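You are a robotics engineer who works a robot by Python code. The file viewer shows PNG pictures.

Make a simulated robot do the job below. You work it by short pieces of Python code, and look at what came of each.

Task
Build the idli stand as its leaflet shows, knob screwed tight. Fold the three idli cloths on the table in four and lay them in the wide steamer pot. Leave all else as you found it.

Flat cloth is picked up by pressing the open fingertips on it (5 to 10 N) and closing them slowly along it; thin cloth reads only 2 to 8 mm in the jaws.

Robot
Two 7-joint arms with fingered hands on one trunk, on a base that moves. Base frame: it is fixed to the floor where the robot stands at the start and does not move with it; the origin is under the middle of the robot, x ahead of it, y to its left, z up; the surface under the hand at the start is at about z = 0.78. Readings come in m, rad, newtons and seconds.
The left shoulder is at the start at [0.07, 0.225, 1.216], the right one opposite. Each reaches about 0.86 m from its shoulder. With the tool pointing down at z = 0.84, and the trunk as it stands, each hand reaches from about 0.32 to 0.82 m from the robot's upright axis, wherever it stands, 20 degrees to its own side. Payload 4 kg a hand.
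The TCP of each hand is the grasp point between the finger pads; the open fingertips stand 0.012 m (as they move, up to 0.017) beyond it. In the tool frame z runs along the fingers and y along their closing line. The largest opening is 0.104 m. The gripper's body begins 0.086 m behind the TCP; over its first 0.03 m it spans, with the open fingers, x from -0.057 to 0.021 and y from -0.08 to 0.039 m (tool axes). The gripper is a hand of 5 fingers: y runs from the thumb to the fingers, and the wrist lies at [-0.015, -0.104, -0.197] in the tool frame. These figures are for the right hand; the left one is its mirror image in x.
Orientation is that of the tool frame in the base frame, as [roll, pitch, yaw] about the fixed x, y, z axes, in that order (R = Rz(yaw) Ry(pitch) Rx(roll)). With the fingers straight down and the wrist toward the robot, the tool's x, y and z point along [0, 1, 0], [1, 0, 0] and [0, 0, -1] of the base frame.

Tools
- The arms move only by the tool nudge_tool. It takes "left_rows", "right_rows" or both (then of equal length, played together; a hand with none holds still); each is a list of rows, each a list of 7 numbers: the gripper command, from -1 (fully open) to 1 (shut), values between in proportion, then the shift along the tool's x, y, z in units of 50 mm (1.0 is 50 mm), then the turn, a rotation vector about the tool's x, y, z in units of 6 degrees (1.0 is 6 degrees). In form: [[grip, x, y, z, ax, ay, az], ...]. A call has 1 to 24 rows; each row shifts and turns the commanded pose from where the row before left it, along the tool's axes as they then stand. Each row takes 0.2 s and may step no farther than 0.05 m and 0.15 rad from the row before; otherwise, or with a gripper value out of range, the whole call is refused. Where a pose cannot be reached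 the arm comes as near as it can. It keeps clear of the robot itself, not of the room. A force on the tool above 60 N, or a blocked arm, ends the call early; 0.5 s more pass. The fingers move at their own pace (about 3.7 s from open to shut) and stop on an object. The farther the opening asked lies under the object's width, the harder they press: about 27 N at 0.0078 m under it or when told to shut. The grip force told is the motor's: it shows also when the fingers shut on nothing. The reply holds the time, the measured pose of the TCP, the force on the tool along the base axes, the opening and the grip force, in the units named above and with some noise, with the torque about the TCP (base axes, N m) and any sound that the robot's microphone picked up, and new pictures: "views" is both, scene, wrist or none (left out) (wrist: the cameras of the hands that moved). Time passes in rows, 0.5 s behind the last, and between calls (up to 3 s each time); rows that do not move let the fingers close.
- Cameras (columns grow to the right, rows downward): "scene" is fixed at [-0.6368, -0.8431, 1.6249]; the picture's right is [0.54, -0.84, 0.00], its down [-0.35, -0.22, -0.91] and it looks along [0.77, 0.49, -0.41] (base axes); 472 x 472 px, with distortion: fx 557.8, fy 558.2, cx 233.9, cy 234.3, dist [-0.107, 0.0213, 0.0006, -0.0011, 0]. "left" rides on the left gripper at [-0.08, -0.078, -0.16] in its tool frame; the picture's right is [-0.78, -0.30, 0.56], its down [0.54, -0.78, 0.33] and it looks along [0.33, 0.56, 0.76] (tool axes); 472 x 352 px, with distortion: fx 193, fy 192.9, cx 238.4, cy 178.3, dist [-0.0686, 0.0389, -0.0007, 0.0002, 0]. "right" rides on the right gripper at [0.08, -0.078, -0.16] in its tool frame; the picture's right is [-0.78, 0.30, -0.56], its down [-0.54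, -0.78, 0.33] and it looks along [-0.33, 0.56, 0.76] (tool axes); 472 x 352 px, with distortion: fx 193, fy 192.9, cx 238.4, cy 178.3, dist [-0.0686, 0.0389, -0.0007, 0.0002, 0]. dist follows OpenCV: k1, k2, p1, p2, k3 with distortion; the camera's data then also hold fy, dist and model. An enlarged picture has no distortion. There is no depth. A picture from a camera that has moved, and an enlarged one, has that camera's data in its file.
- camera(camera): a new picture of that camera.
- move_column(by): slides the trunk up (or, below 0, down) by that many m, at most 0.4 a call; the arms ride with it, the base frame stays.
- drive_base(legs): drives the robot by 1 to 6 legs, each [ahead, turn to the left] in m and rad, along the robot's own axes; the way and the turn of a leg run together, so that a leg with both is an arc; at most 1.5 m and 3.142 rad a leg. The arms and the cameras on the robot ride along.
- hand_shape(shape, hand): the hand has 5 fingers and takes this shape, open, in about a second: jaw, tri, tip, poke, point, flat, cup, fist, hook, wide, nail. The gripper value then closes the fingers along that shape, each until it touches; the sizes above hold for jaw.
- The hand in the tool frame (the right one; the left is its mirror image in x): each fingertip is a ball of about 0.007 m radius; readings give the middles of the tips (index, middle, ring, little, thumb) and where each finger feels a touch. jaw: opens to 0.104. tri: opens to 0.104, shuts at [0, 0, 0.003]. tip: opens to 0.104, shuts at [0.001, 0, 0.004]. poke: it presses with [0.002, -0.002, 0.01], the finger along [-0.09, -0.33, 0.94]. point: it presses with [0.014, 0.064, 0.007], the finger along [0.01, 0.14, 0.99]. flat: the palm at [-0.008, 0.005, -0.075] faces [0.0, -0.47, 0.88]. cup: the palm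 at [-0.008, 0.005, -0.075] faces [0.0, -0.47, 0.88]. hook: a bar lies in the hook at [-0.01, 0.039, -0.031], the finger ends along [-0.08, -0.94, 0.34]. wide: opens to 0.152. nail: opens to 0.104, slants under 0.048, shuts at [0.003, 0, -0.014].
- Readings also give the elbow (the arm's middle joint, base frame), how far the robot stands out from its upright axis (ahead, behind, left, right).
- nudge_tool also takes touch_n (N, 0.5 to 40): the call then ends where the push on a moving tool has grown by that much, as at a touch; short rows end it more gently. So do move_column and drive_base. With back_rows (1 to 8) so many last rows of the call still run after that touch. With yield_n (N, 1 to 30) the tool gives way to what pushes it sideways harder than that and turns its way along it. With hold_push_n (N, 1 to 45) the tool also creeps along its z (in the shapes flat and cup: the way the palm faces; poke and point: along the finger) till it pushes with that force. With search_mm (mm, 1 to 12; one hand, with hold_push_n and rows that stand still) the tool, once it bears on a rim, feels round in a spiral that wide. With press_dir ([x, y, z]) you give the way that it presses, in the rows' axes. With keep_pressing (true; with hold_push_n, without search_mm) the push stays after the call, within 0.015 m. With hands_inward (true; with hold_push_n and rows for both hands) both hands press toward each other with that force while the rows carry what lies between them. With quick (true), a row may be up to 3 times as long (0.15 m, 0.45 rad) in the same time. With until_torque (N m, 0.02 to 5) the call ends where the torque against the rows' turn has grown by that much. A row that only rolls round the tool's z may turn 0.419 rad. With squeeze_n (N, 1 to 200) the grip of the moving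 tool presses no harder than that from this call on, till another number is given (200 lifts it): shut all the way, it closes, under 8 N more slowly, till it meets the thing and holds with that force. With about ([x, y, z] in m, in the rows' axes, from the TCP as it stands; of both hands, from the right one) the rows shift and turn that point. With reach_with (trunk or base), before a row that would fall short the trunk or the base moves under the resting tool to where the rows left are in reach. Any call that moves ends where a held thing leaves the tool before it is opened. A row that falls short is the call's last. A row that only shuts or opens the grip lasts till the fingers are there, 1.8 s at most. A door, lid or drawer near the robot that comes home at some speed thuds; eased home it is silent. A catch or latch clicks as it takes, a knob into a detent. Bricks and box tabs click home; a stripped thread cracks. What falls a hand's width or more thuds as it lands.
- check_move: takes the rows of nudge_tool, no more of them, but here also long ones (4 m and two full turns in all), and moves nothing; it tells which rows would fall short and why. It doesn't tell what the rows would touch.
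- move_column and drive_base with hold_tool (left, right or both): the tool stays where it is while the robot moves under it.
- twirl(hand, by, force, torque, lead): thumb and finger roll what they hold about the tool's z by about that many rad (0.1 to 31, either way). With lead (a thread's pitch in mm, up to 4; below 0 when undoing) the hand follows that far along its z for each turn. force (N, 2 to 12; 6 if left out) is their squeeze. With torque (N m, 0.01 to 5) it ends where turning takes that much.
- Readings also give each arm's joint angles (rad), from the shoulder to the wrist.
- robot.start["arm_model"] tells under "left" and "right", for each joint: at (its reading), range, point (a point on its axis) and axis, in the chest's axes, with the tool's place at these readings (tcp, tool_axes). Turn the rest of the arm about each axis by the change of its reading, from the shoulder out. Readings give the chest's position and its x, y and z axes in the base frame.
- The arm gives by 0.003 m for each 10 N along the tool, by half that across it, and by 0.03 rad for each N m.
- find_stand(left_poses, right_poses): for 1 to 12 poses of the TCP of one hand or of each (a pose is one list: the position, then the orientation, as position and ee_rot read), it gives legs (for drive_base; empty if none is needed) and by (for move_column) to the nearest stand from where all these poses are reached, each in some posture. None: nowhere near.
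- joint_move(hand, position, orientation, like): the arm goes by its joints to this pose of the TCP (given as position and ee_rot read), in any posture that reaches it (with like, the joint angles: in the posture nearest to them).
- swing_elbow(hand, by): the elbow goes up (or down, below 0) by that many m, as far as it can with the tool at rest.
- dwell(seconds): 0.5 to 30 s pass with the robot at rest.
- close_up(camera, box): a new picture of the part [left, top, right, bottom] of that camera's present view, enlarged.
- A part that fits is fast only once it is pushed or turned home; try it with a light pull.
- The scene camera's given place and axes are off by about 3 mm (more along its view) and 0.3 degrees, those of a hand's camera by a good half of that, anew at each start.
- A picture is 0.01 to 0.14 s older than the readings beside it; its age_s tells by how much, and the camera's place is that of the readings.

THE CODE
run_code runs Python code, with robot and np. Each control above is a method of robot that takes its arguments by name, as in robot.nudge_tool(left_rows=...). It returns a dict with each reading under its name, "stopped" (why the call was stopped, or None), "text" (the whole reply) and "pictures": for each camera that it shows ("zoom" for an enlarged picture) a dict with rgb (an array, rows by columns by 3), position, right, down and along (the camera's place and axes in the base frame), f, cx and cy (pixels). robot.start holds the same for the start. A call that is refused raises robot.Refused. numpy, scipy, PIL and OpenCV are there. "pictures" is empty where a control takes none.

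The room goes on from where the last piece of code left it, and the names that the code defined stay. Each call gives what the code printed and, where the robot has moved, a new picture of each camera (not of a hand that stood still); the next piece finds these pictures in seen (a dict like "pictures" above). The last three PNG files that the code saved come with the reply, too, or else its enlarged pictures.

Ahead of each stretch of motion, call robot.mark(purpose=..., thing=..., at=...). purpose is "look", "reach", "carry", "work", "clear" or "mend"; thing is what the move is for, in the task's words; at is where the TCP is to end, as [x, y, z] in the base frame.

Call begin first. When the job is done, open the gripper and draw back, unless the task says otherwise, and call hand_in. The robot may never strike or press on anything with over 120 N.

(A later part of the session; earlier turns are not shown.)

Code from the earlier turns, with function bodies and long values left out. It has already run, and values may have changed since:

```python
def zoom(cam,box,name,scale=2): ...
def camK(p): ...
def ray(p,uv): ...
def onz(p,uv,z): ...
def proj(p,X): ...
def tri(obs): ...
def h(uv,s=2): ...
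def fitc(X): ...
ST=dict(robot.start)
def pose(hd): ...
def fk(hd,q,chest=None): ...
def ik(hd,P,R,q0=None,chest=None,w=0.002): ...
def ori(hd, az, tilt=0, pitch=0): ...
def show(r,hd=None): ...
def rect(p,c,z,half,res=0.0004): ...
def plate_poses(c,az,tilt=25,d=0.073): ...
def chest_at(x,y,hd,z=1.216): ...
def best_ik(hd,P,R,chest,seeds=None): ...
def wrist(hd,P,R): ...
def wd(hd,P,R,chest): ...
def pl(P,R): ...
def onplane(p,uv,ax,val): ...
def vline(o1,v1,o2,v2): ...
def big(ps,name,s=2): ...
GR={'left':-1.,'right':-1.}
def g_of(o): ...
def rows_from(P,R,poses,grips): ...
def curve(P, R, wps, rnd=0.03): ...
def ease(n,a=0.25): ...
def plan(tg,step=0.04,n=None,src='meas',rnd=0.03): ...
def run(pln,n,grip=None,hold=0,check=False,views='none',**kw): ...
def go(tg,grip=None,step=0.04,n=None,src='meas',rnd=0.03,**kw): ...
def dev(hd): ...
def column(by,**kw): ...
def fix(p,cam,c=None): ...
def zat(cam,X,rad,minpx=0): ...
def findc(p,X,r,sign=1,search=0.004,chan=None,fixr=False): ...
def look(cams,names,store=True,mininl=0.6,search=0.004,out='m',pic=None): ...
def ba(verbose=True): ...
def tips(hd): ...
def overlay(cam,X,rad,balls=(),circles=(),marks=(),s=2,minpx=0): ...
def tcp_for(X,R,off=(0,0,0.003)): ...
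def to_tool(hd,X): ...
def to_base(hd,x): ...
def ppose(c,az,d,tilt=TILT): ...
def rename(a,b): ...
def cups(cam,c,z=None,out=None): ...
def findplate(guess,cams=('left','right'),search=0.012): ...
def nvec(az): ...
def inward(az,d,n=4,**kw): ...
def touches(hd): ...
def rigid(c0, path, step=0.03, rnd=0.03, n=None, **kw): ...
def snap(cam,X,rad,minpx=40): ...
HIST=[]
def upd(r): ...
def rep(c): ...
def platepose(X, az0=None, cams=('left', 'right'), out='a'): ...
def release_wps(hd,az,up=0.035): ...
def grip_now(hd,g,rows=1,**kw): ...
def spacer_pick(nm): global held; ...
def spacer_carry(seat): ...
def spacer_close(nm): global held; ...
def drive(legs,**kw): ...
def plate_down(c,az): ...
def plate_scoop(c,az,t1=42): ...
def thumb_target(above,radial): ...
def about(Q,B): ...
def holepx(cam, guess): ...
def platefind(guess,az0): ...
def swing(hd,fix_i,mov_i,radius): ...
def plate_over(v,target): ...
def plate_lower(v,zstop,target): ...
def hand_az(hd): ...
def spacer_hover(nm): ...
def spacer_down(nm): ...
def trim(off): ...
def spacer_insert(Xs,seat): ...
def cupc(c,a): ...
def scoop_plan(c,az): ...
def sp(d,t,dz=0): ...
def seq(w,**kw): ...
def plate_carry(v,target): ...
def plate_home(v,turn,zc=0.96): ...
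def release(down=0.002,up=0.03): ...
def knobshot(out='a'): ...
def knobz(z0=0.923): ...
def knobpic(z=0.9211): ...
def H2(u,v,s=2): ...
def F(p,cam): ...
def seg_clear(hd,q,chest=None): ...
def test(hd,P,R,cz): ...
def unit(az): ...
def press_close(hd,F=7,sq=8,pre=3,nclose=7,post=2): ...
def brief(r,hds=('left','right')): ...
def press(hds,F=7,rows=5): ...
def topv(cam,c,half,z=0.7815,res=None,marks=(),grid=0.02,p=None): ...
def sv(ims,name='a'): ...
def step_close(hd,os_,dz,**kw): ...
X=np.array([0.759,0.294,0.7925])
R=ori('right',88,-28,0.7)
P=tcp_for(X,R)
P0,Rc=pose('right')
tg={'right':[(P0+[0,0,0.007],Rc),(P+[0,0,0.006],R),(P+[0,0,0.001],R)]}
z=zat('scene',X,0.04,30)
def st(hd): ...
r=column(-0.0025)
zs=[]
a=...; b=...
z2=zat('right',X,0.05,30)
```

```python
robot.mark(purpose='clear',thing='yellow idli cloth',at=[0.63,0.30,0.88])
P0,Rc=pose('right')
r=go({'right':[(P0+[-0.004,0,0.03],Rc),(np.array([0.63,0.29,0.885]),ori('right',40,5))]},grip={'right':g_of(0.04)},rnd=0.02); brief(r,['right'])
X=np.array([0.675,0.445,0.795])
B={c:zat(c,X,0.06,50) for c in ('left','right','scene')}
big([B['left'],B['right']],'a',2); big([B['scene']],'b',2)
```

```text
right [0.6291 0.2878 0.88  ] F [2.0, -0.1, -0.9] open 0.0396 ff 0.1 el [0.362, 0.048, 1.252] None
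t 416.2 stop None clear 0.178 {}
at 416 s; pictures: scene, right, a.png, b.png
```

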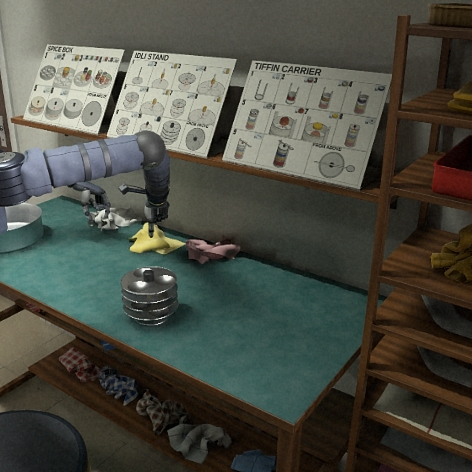

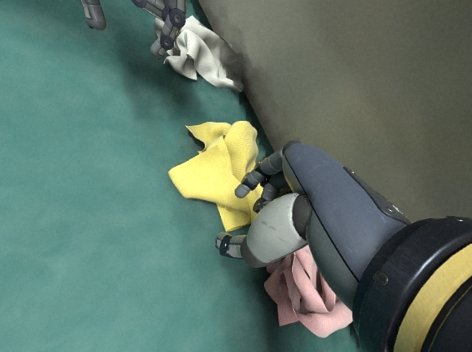

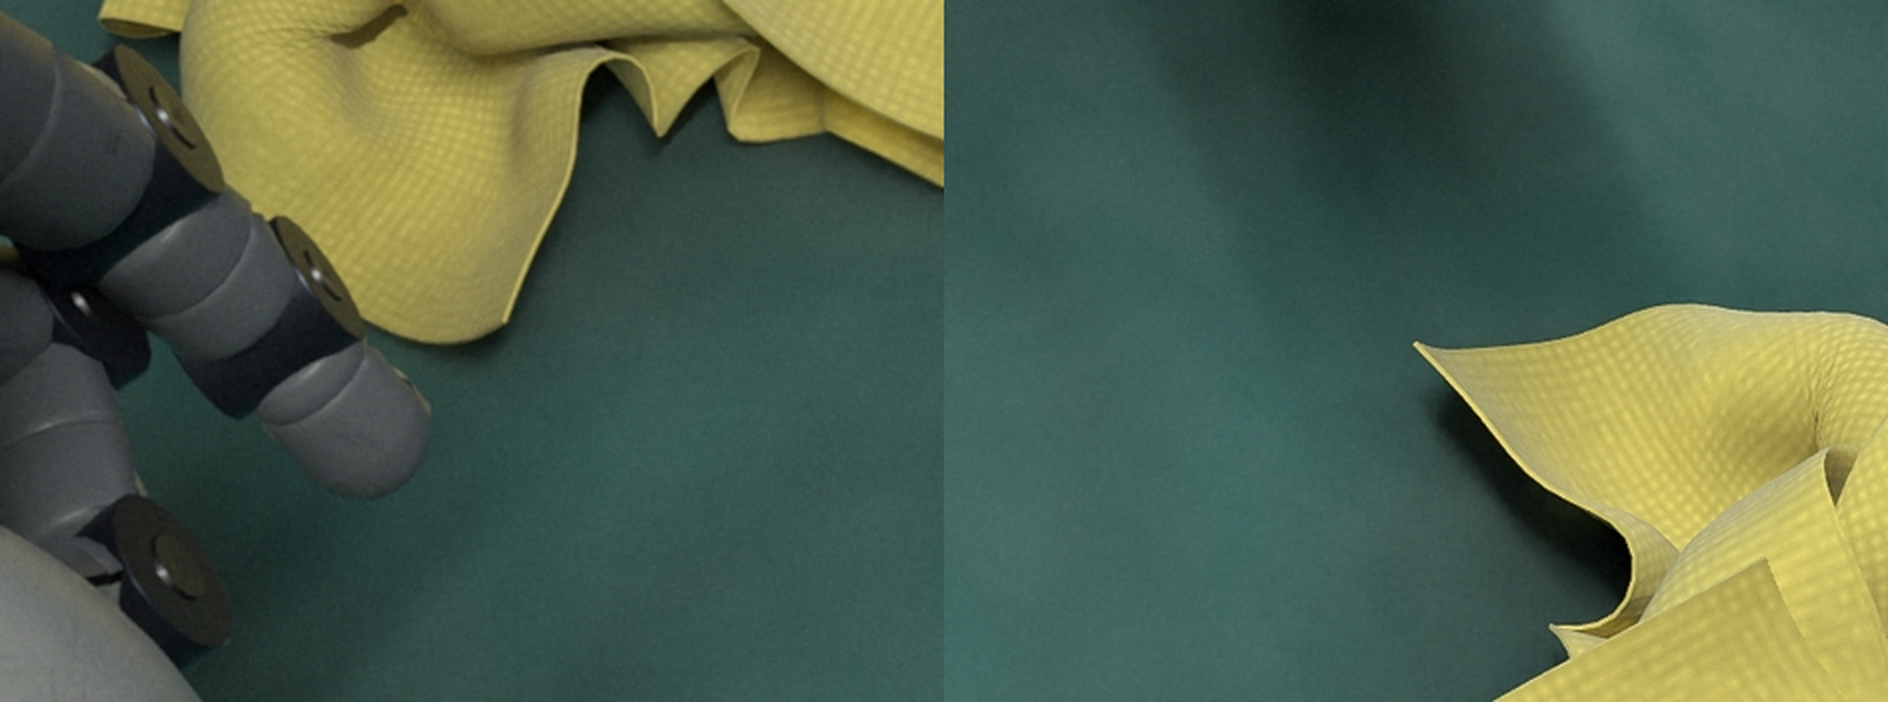

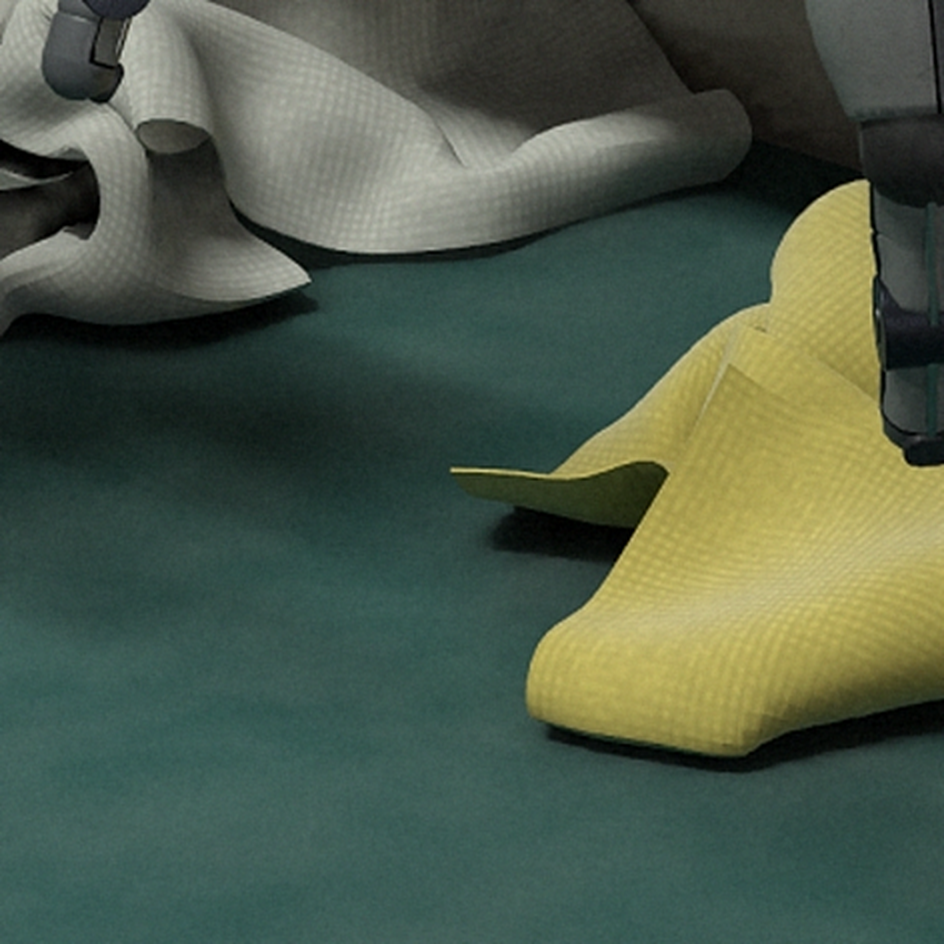

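```python
a,b,c=F(B['left'],'left'),F(B['right'],'right'),F(B['scene'],'scene')
C2,res=tri([(a,H2(507,322)),(b,H2(472,344)),(c,H2(451,469))]); print(C2,res)
def on_curve(pa,uva,pb,poly):
    # 3-D point on ray (pa,uva) whose projection in pb lies nearest to polyline poly
    o,v=ray(pa,uva); v=v[0]; ts=np.linspace(0.05,2.5,24000); Xs=o+ts[:,None]*v; Xs=Xs[(Xs[:,2]>0.77)&(Xs[:,2]<1.3)]
    uv=proj(pb,Xs); poly=np.array(poly); dense=np.vstack([np.linspace(p,q,30) for p,q in zip(poly,poly[1:])])
    from scipy.spatial import cKDTree
    d,_=cKDTree(dense).query(uv); i=d.argmin(); return Xs[i].round(4),round(d[i],1)
e1=[H2(*p) for p in [(472,344),(586,472),(660,512),(687,545),(690,590)]]
for uv in [(540,245),(573,175),(580,100)]: print('e1',on_curve(a,H2(*uv),b,e1))
e2=[H2(*p) for p in [(472,344),(520,349),(600,340),(660,325),(730,305),(800,310),(900,315)]]
for uv in [(470,340),(420,340),(365,318)]: print('e2',on_curve(a,H2(*uv),b,e2))
```

```text
[0.6657 0.4422 0.7996] [[-0.3, -0.5], [-0.1, 0.1], [-0.3, 0.2]]
e1 (array([0.6692, 0.4298, 0.8009]), np.float64(0.1))
e1 (array([0.672 , 0.4181, 0.8023]), np.float64(0.3))
e1 (array([0.6861, 0.4024, 0.7916]), np.float64(0.1))
e2 (array([0.672 , 0.4459, 0.7927]), np.float64(0.3))
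e2 (array([0.6821, 0.4487, 0.7863]), np.float64(0.6))
e2 (array([0.6937, 0.4502, 0.7838]), np.float64(0.3))
at 416 s; pictures: none, as the robot has not moved
```

```python
X=np.array([0.6775,0.4345,0.7945]); R=ori('left',10,18); P=tcp_for(X,R)
robot.mark(purpose='reach',thing='yellow idli cloth',at=list(map(float,P)))
r=upd(robot.hand_shape(shape='tri',hand='left')); GR['left']=-1
r=go({'left':[(P+[-0.006,0.005,0.05],R)]},grip={'left':g_of(0.032)},step=0.02,hold=3,squeeze_n=10); brief(r,['left'])
r=go({'left':[(P,R)]},step=0.02); brief(r,['left']); print(tips('left').round(4))
B={c:zat(c,X,0.05,45) for c in ('left','right','scene')}
big(list(B.values()),'a',1)
```

```text
left [0.6712 0.44   0.8477] F [-2.1, -0.3, 0.9] open 0.0323 ff 0.0 el [0.333, 0.711, 1.001] None
t 420.9 stop None clear 0.178 {'left_mean force': [-2.14, -0.36, 0.9], 'right_mean force': [2.28, -0.08, -0.64]}
left [0.6772 0.4356 0.7969] F [-1.4, -0.6, 0.5] open 0.0323 ff 0.1 el [0.328, 0.696, 0.995] None
t 422.3 stop None clear 0.179 {}
[[0.7017 0.43   0.7959]
 [0.6986 0.4468 0.7904]
 [0.6633 0.4744 0.8418]
 [0.6599 0.4872 0.8453]
 [0.654  0.4306 0.7942]]
at 422 s; pictures: scene, left, a.png
```

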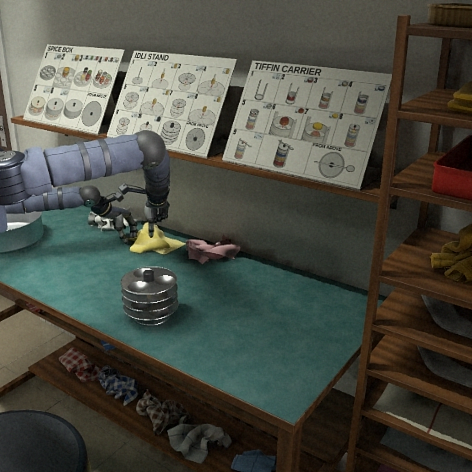

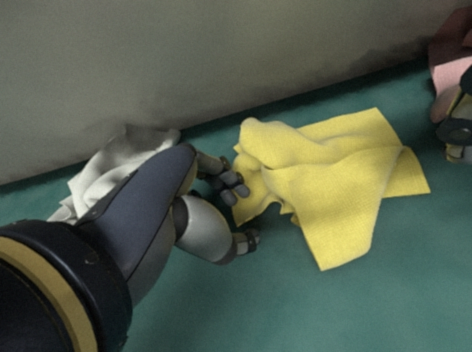

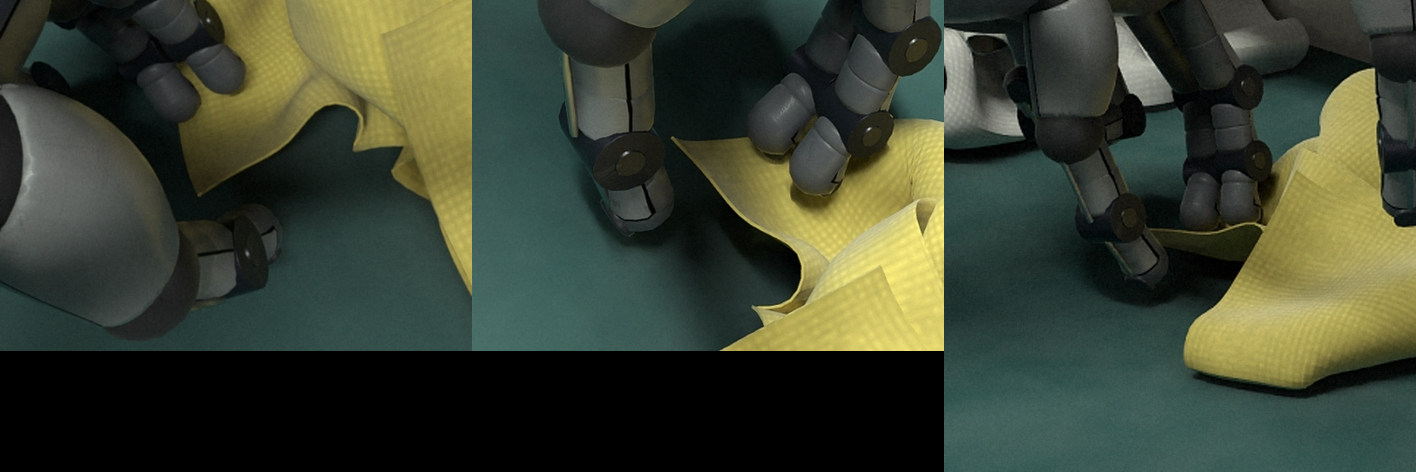

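```python
r=grip_now('left',1,1,squeeze_n=10); brief(r,['left']); print(tips('left').round(4))
B={c:zat(c,X,0.04,40) for c in ('left','right','scene')}
big(list(B.values()),'a',1)
```

```text
left [0.6774 0.4358 0.7977] F [-0.8, -0.5, 1.8] open 0.0 ff 10.6 el [0.329, 0.696, 0.996] None
t 424.8 stop None clear 0.179 {'left_mean force': [-1.16, -0.58, 0.87], 'right_mean force': [2.49, -0.67, -1.11]}
[[0.6796 0.425  0.7974]
 [0.6805 0.4425 0.7904]
 [0.6631 0.4756 0.8475]
 [0.6611 0.4875 0.8494]
 [0.6712 0.4345 0.7942]]
at 425 s; pictures: scene, left, a.png
```

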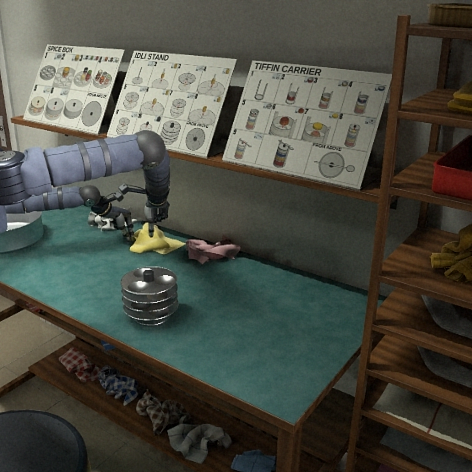

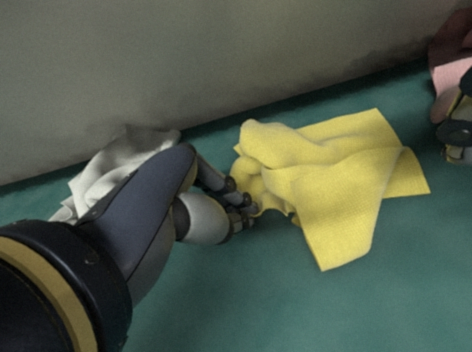

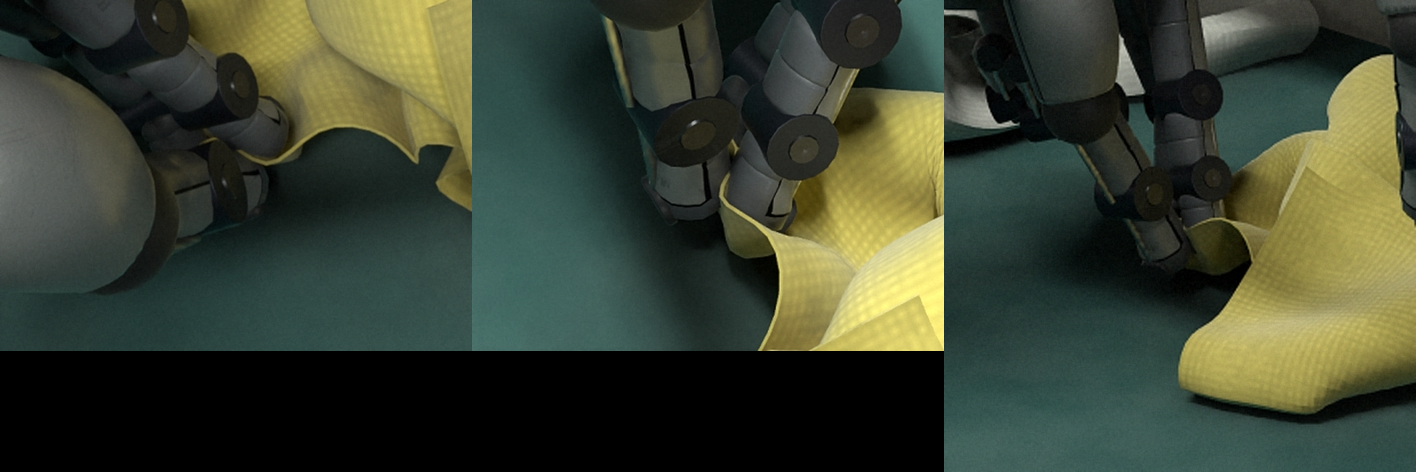

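```python
robot.mark(purpose='work',thing='yellow idli cloth',at=[0.60,0.50,0.89])
r=go({'left':[(np.array([0.665,0.445,0.83]),None),(np.array([0.60,0.50,0.89]),ori('left',0,18))]},step=0.025); brief(r,['left'])
Xc=np.array([0.67,0.41,0.83])
B={c:zat(c,Xc,0.15,40) for c in ('left','right','scene')}
big([B['left'],B['right']],'a',2); big([B['scene']],'b',2)
```

```text
left [0.5985 0.499  0.8893] F [-1.3, -2.6, -0.2] open 0.0 ff 9.8 el [0.297, 0.806, 1.006] None
t 426.6 stop None clear 0.179 {}
at 427 s; pictures: scene, left, a.png, b.png
```

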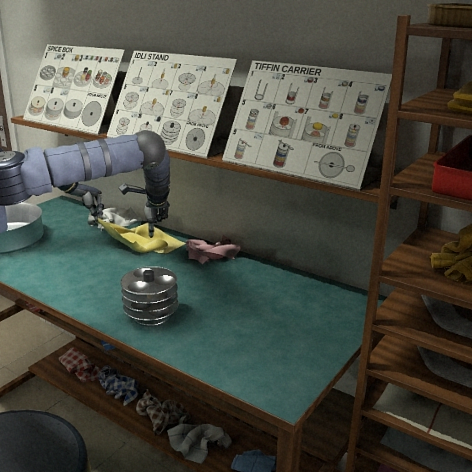

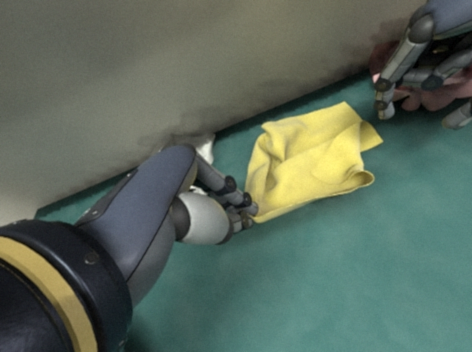

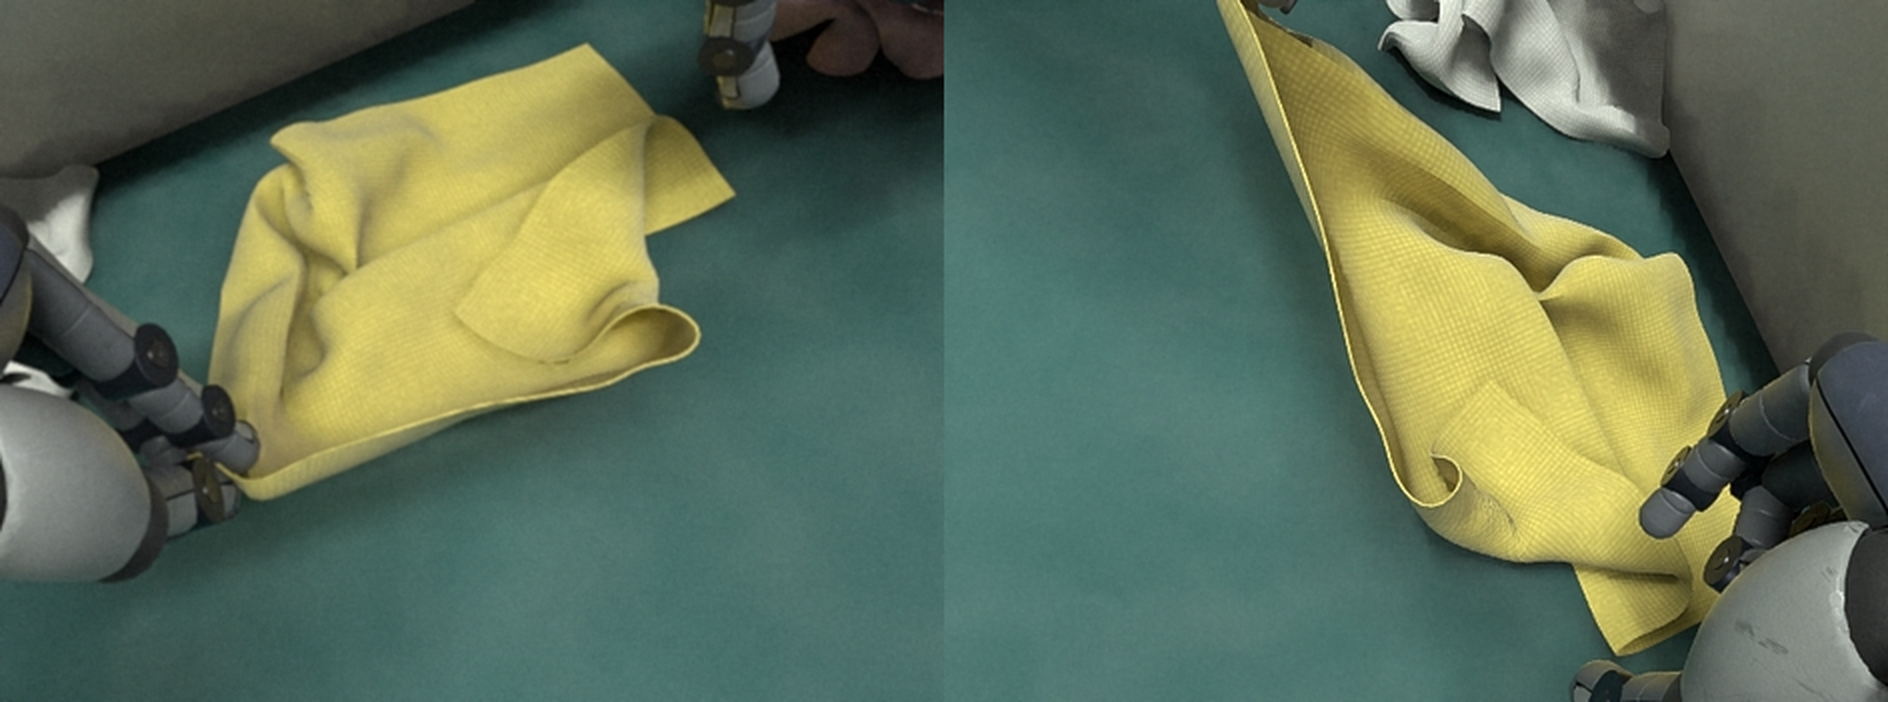

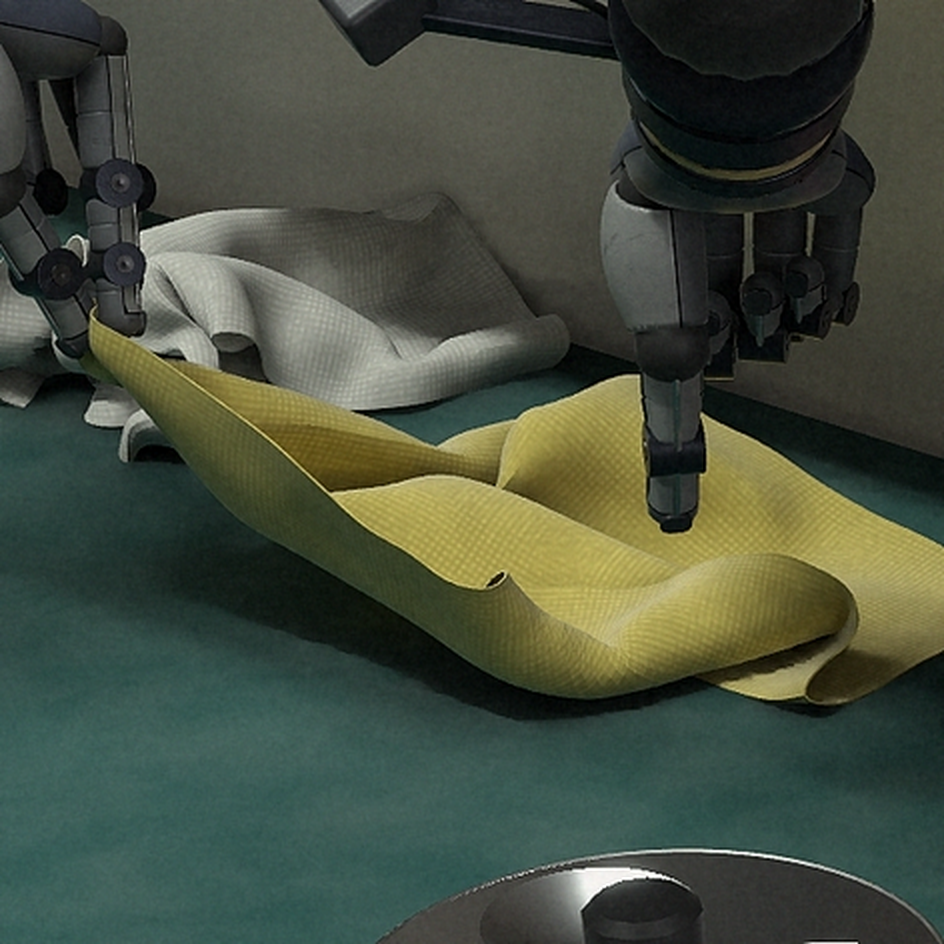

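```python
r=upd(robot.hand_shape(shape='tri',hand='right')); GR['right']=-1
robot.mark(purpose='work',thing='yellow idli cloth',at=[0.52,0.46,1.12])
r=go({'left':[(np.array([0.545,0.49,1.0]),ori('left',0,22)),(np.array([0.52,0.46,1.12]),ori('left',0,25))],'right':[(np.array([0.52,0.26,0.90]),ori('right',35,25))]},grip={'right':g_of(0.045)},step=0.035); brief(r)
Xc=np.array([0.56,0.43,0.88])
def look(Xc,rad,cams=('left','right','scene'),minpx=40):
    B={c:zat(c,np.array(Xc,float),rad,minpx) for c in cams}
    hs=[B[c] for c in ('left','right') if B.get(c) is not None]
    if hs: big(hs,'a',2)
    if B.get('scene') is not None: big([B['scene']],'b',2)
    print({c:B[c] is not None for c in B})
    return {c:(fix(p,c) if p is not None else None) for c,p in B.items()}
B=look(Xc,0.18)
```

```text
left [0.52   0.4598 1.121 ] F [-2.0, -1.2, -1.6] open 0.0 ff 9.5 el [0.37, 0.773, 1.076] None
right [0.5196 0.2594 0.9005] F [-1.0, -0.5, -1.3] open 0.0452 ff 0.0 el [0.275, -0.049, 1.221] None
t 430.2 stop None clear 0.117 {}
{'left': True, 'right': True, 'scene': True}
at 434 s; pictures: scene, right, left, a.png, b.png
```

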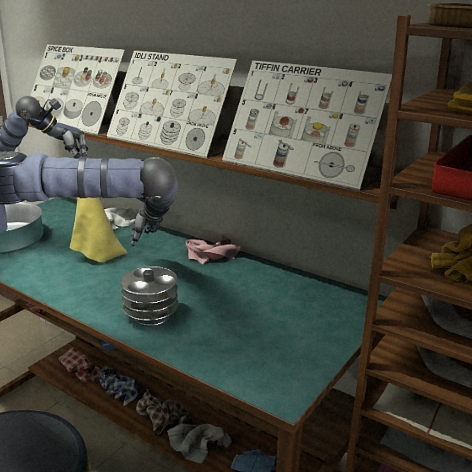

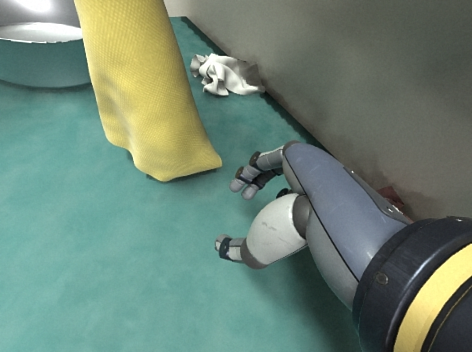

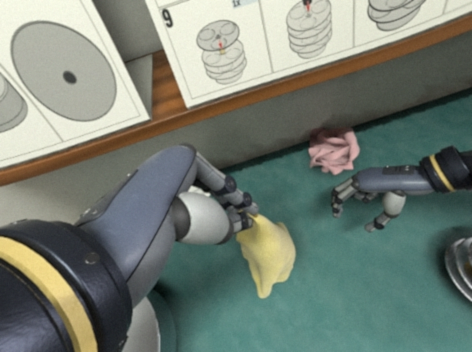

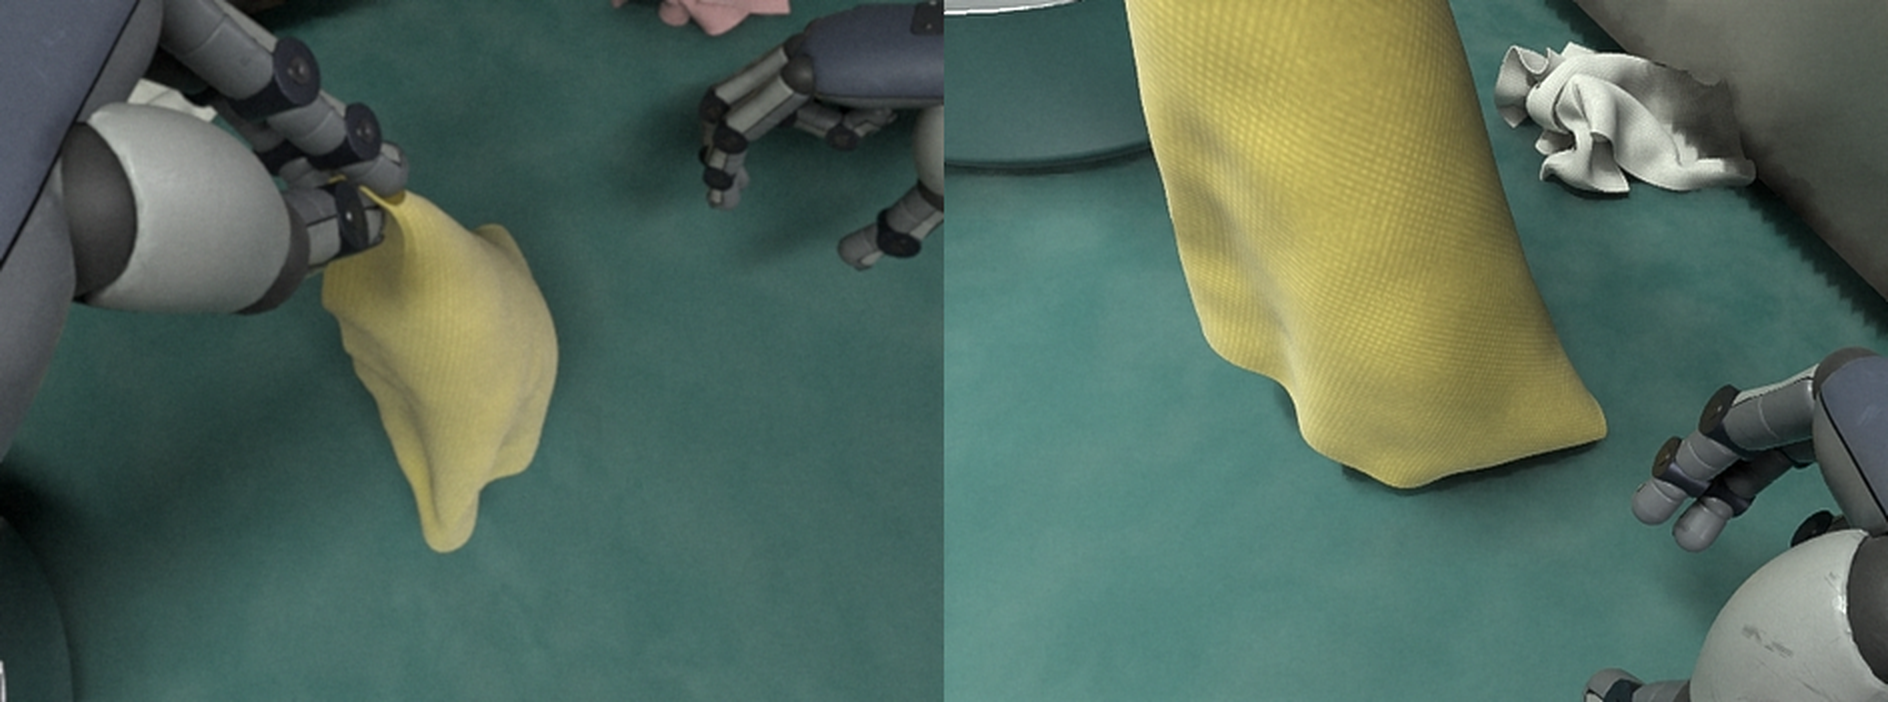

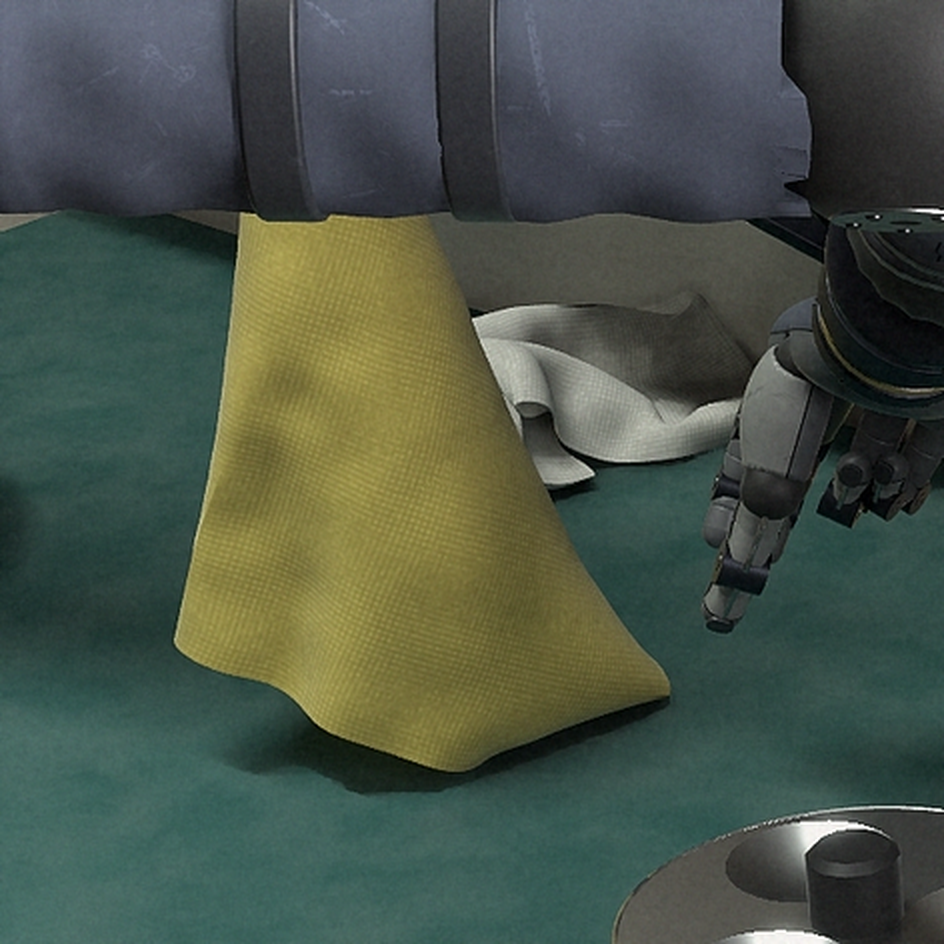

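```python
robot.mark(purpose='work',thing='yellow idli cloth',at=[0.49,0.47,1.19])
tg={'left':[(np.array([0.49,0.47,1.19]),ori('left',-110,0))]}
go(tg,check=True)
```

```text
every row is in reach
left fingertips at the last pose, as now bent (base frame): [[0.48, 0.473, 1.185], [0.496, 0.464, 1.184], [0.514, 0.466, 1.255], [0.526, 0.463, 1.259], [0.493, 0.476, 1.185]]
at 434 s; pictures: scene
```

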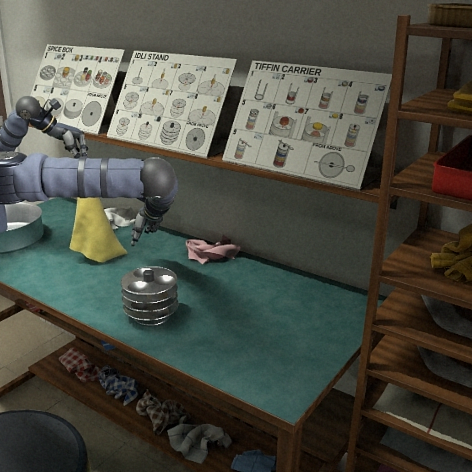

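```python
r=go(tg,step=0.035); brief(r)
r=upd(robot.dwell(seconds=1.0))
B=look([0.49,0.46,0.90],0.16)
```

```text
left [0.49   0.4698 1.1894] F [-0.3, -0.3, -1.4] open 0.0 ff 10.0 el [0.412, 0.766, 1.188] None
right [0.52   0.2597 0.9005] F [-1.1, -1.9, -0.1] open 0.0452 ff 0.1 el [0.277, -0.048, 1.224] None
t 439.3 stop None clear 0.117 {}
{'left': True, 'right': True, 'scene': True}
at 440 s; pictures: scene, left, a.png, b.png
```

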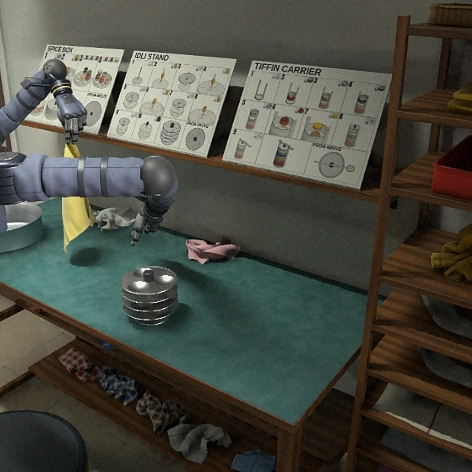

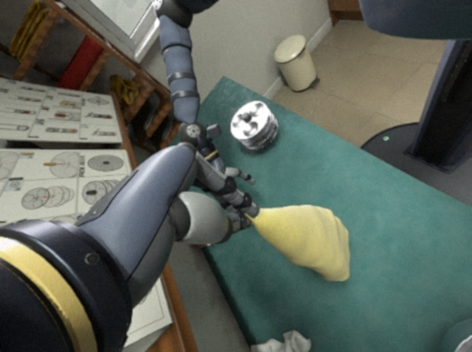

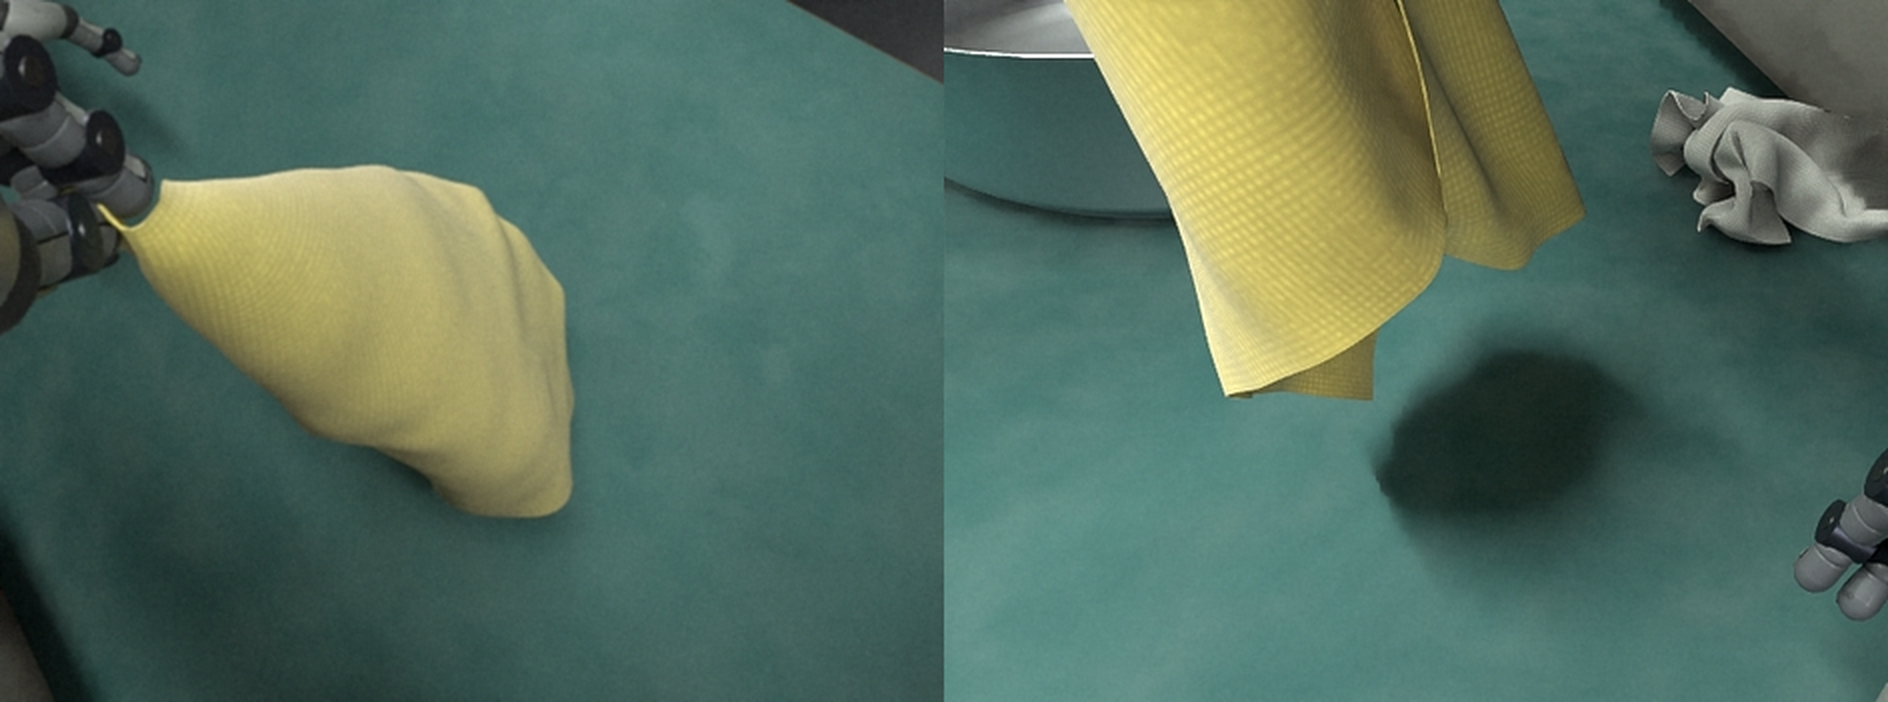

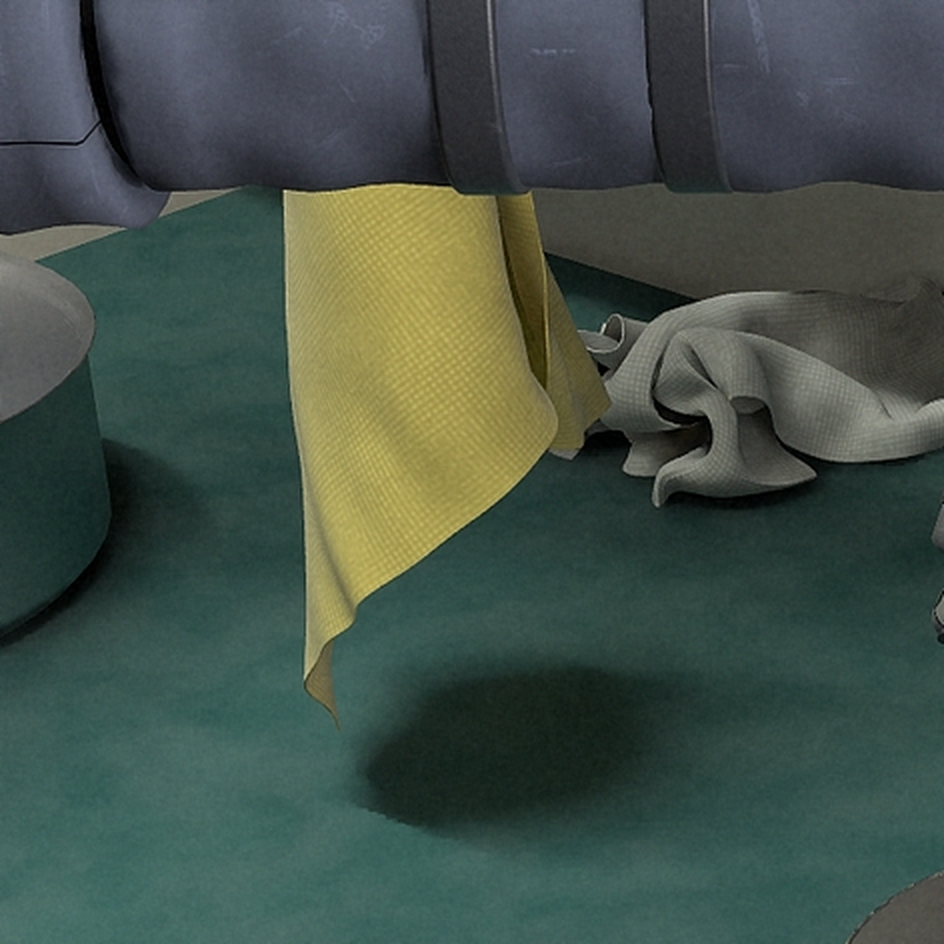

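```python
def T2(B,**uv): 
    X,res=tri([(B[c],H2(*u)) for c,u in uv.items()]); return X.round(4),res
print('diag',T2(B,right=(428,400),scene=(338,730)))
print('c?',T2(B,right=(503,225),scene=(548,395)))
print('far',T2(B,right=(641,212),scene=(611,403)))
print('bulge',T2(B,right=(498,255),scene=(556,435)))
Xc=T2(B,right=(503,225),scene=(548,395))[0]
B=look(Xc+[0.01,0,0.01],0.05,cams=('right','scene'))
```

```text
diag (array([0.4583, 0.5143, 0.7981]), [[-0.5, -0.5], [0.6, 0.6]])
c? (array([0.4978, 0.4297, 0.934 ]), [[-0.3, -0.4], [0.2, 0.3]])
far (array([0.5562, 0.4635, 0.9029]), [[0.2, 0.4], [-0.3, -0.3]])
bulge (array([0.4939, 0.4261, 0.9237]), [[2.9, 4.3], [-2.6, -3.1]])
{'right': True, 'scene': True}
at 440 s; pictures: a.png, b.png
```

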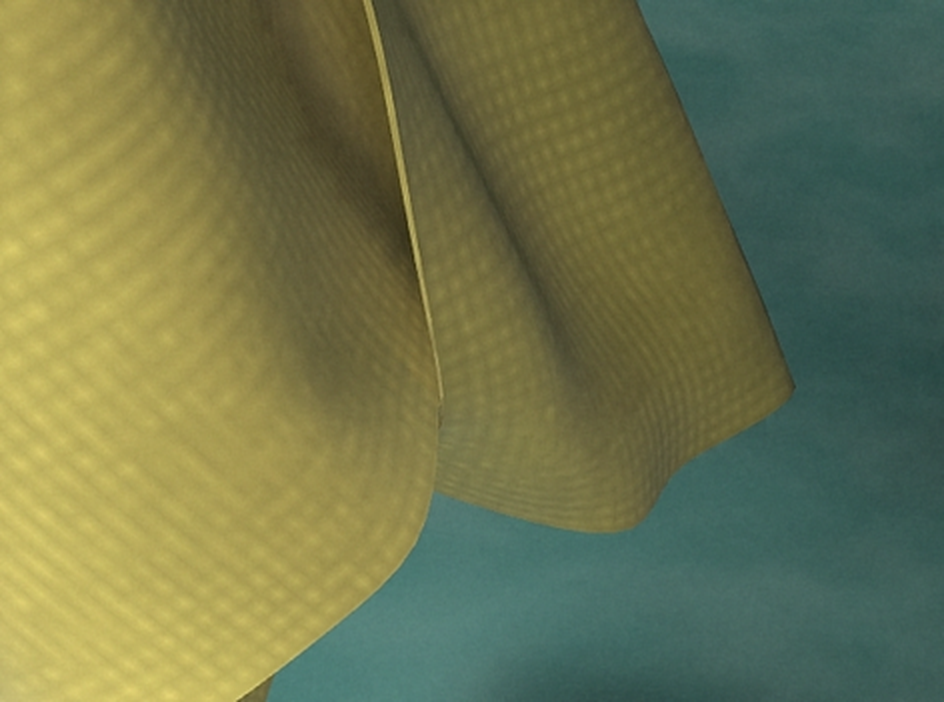

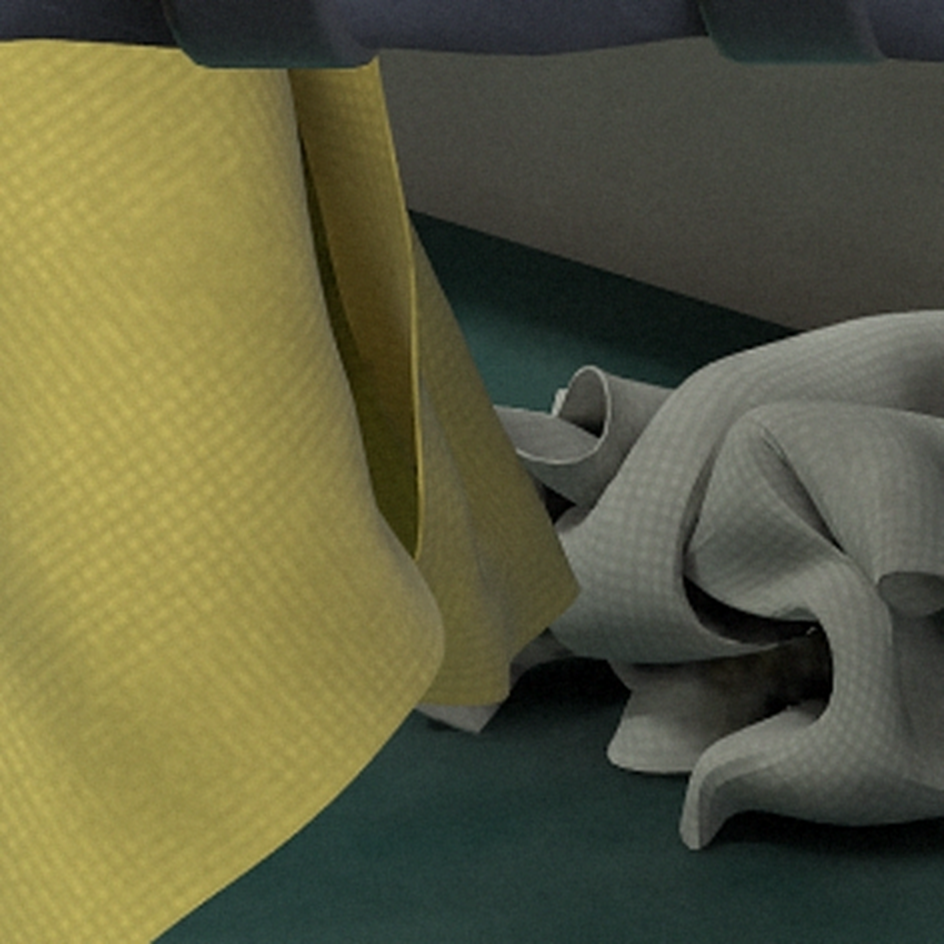

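```python
print({k:v for k,v in ST.items() if 'allow' in k},ST['left_joint angles'])
for az in (-150,-170,-190):
    tg={'left':[(np.array([0.45,0.48,1.19]),ori('left',az,-10))]}
    print(az); go(tg,check=True)
```

```text
{"left joints allow a turn about the tool's z of": [1.92, -4.189], "right joints allow a turn about the tool's z of": [0.175, -2.618]} [1.382, 0.398, -0.778, 1.592, 1.829, -1.78, -0.609]
-150
every row is in reach
left fingertips at the last pose, as now bent (base frame): [[0.446, 0.487, 1.185], [0.45, 0.47, 1.186], [0.46, 0.47, 1.259], [0.467, 0.462, 1.265], [0.456, 0.48, 1.187]]
-170
every row is in reach
left fingertips at the last pose, as now bent (base frame): [[0.448, 0.488, 1.185], [0.446, 0.471, 1.186], [0.456, 0.468, 1.259], [0.46, 0.457, 1.265], [0.455, 0.477, 1.187]]
-190
every row is in reach
left fingertips at the last pose, as now bent (base frame): [[0.451, 0.488, 1.185], [0.444, 0.472, 1.186], [0.452, 0.466, 1.259], [0.452, 0.455, 1.265], [0.454, 0.476, 1.188]]
at 440 s; pictures: scene
```

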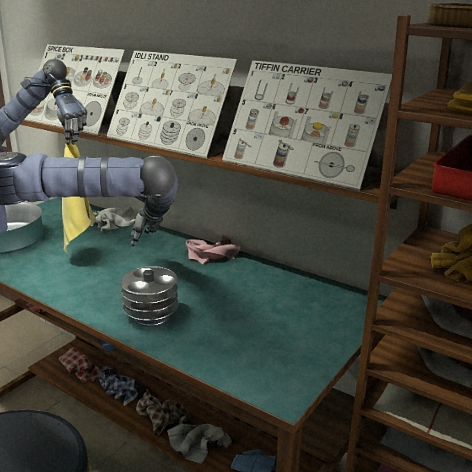

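```python
robot.mark(purpose='work',thing='yellow idli cloth',at=[0.46,0.48,1.19])
r=go({'left':[(np.array([0.46,0.48,1.19]),ori('left',-170,-5))]},step=0.03); brief(r)
r=upd(robot.dwell(seconds=1.0))
B=look([0.46,0.47,0.90],0.11)
```

```text
left [0.4595 0.4796 1.1904] F [-2.4, -0.7, -1.7] open 0.0 ff 10.3 el [0.415, 0.751, 1.283] None
right [0.5203 0.2599 0.9003] F [-0.8, 0.0, -0.2] open 0.0452 ff 0.1 el [0.278, -0.047, 1.225] None
t 443.7 stop None clear 0.116 {}
{'left': True, 'right': True, 'scene': True}
at 445 s; pictures: scene, left, a.png, b.png
```

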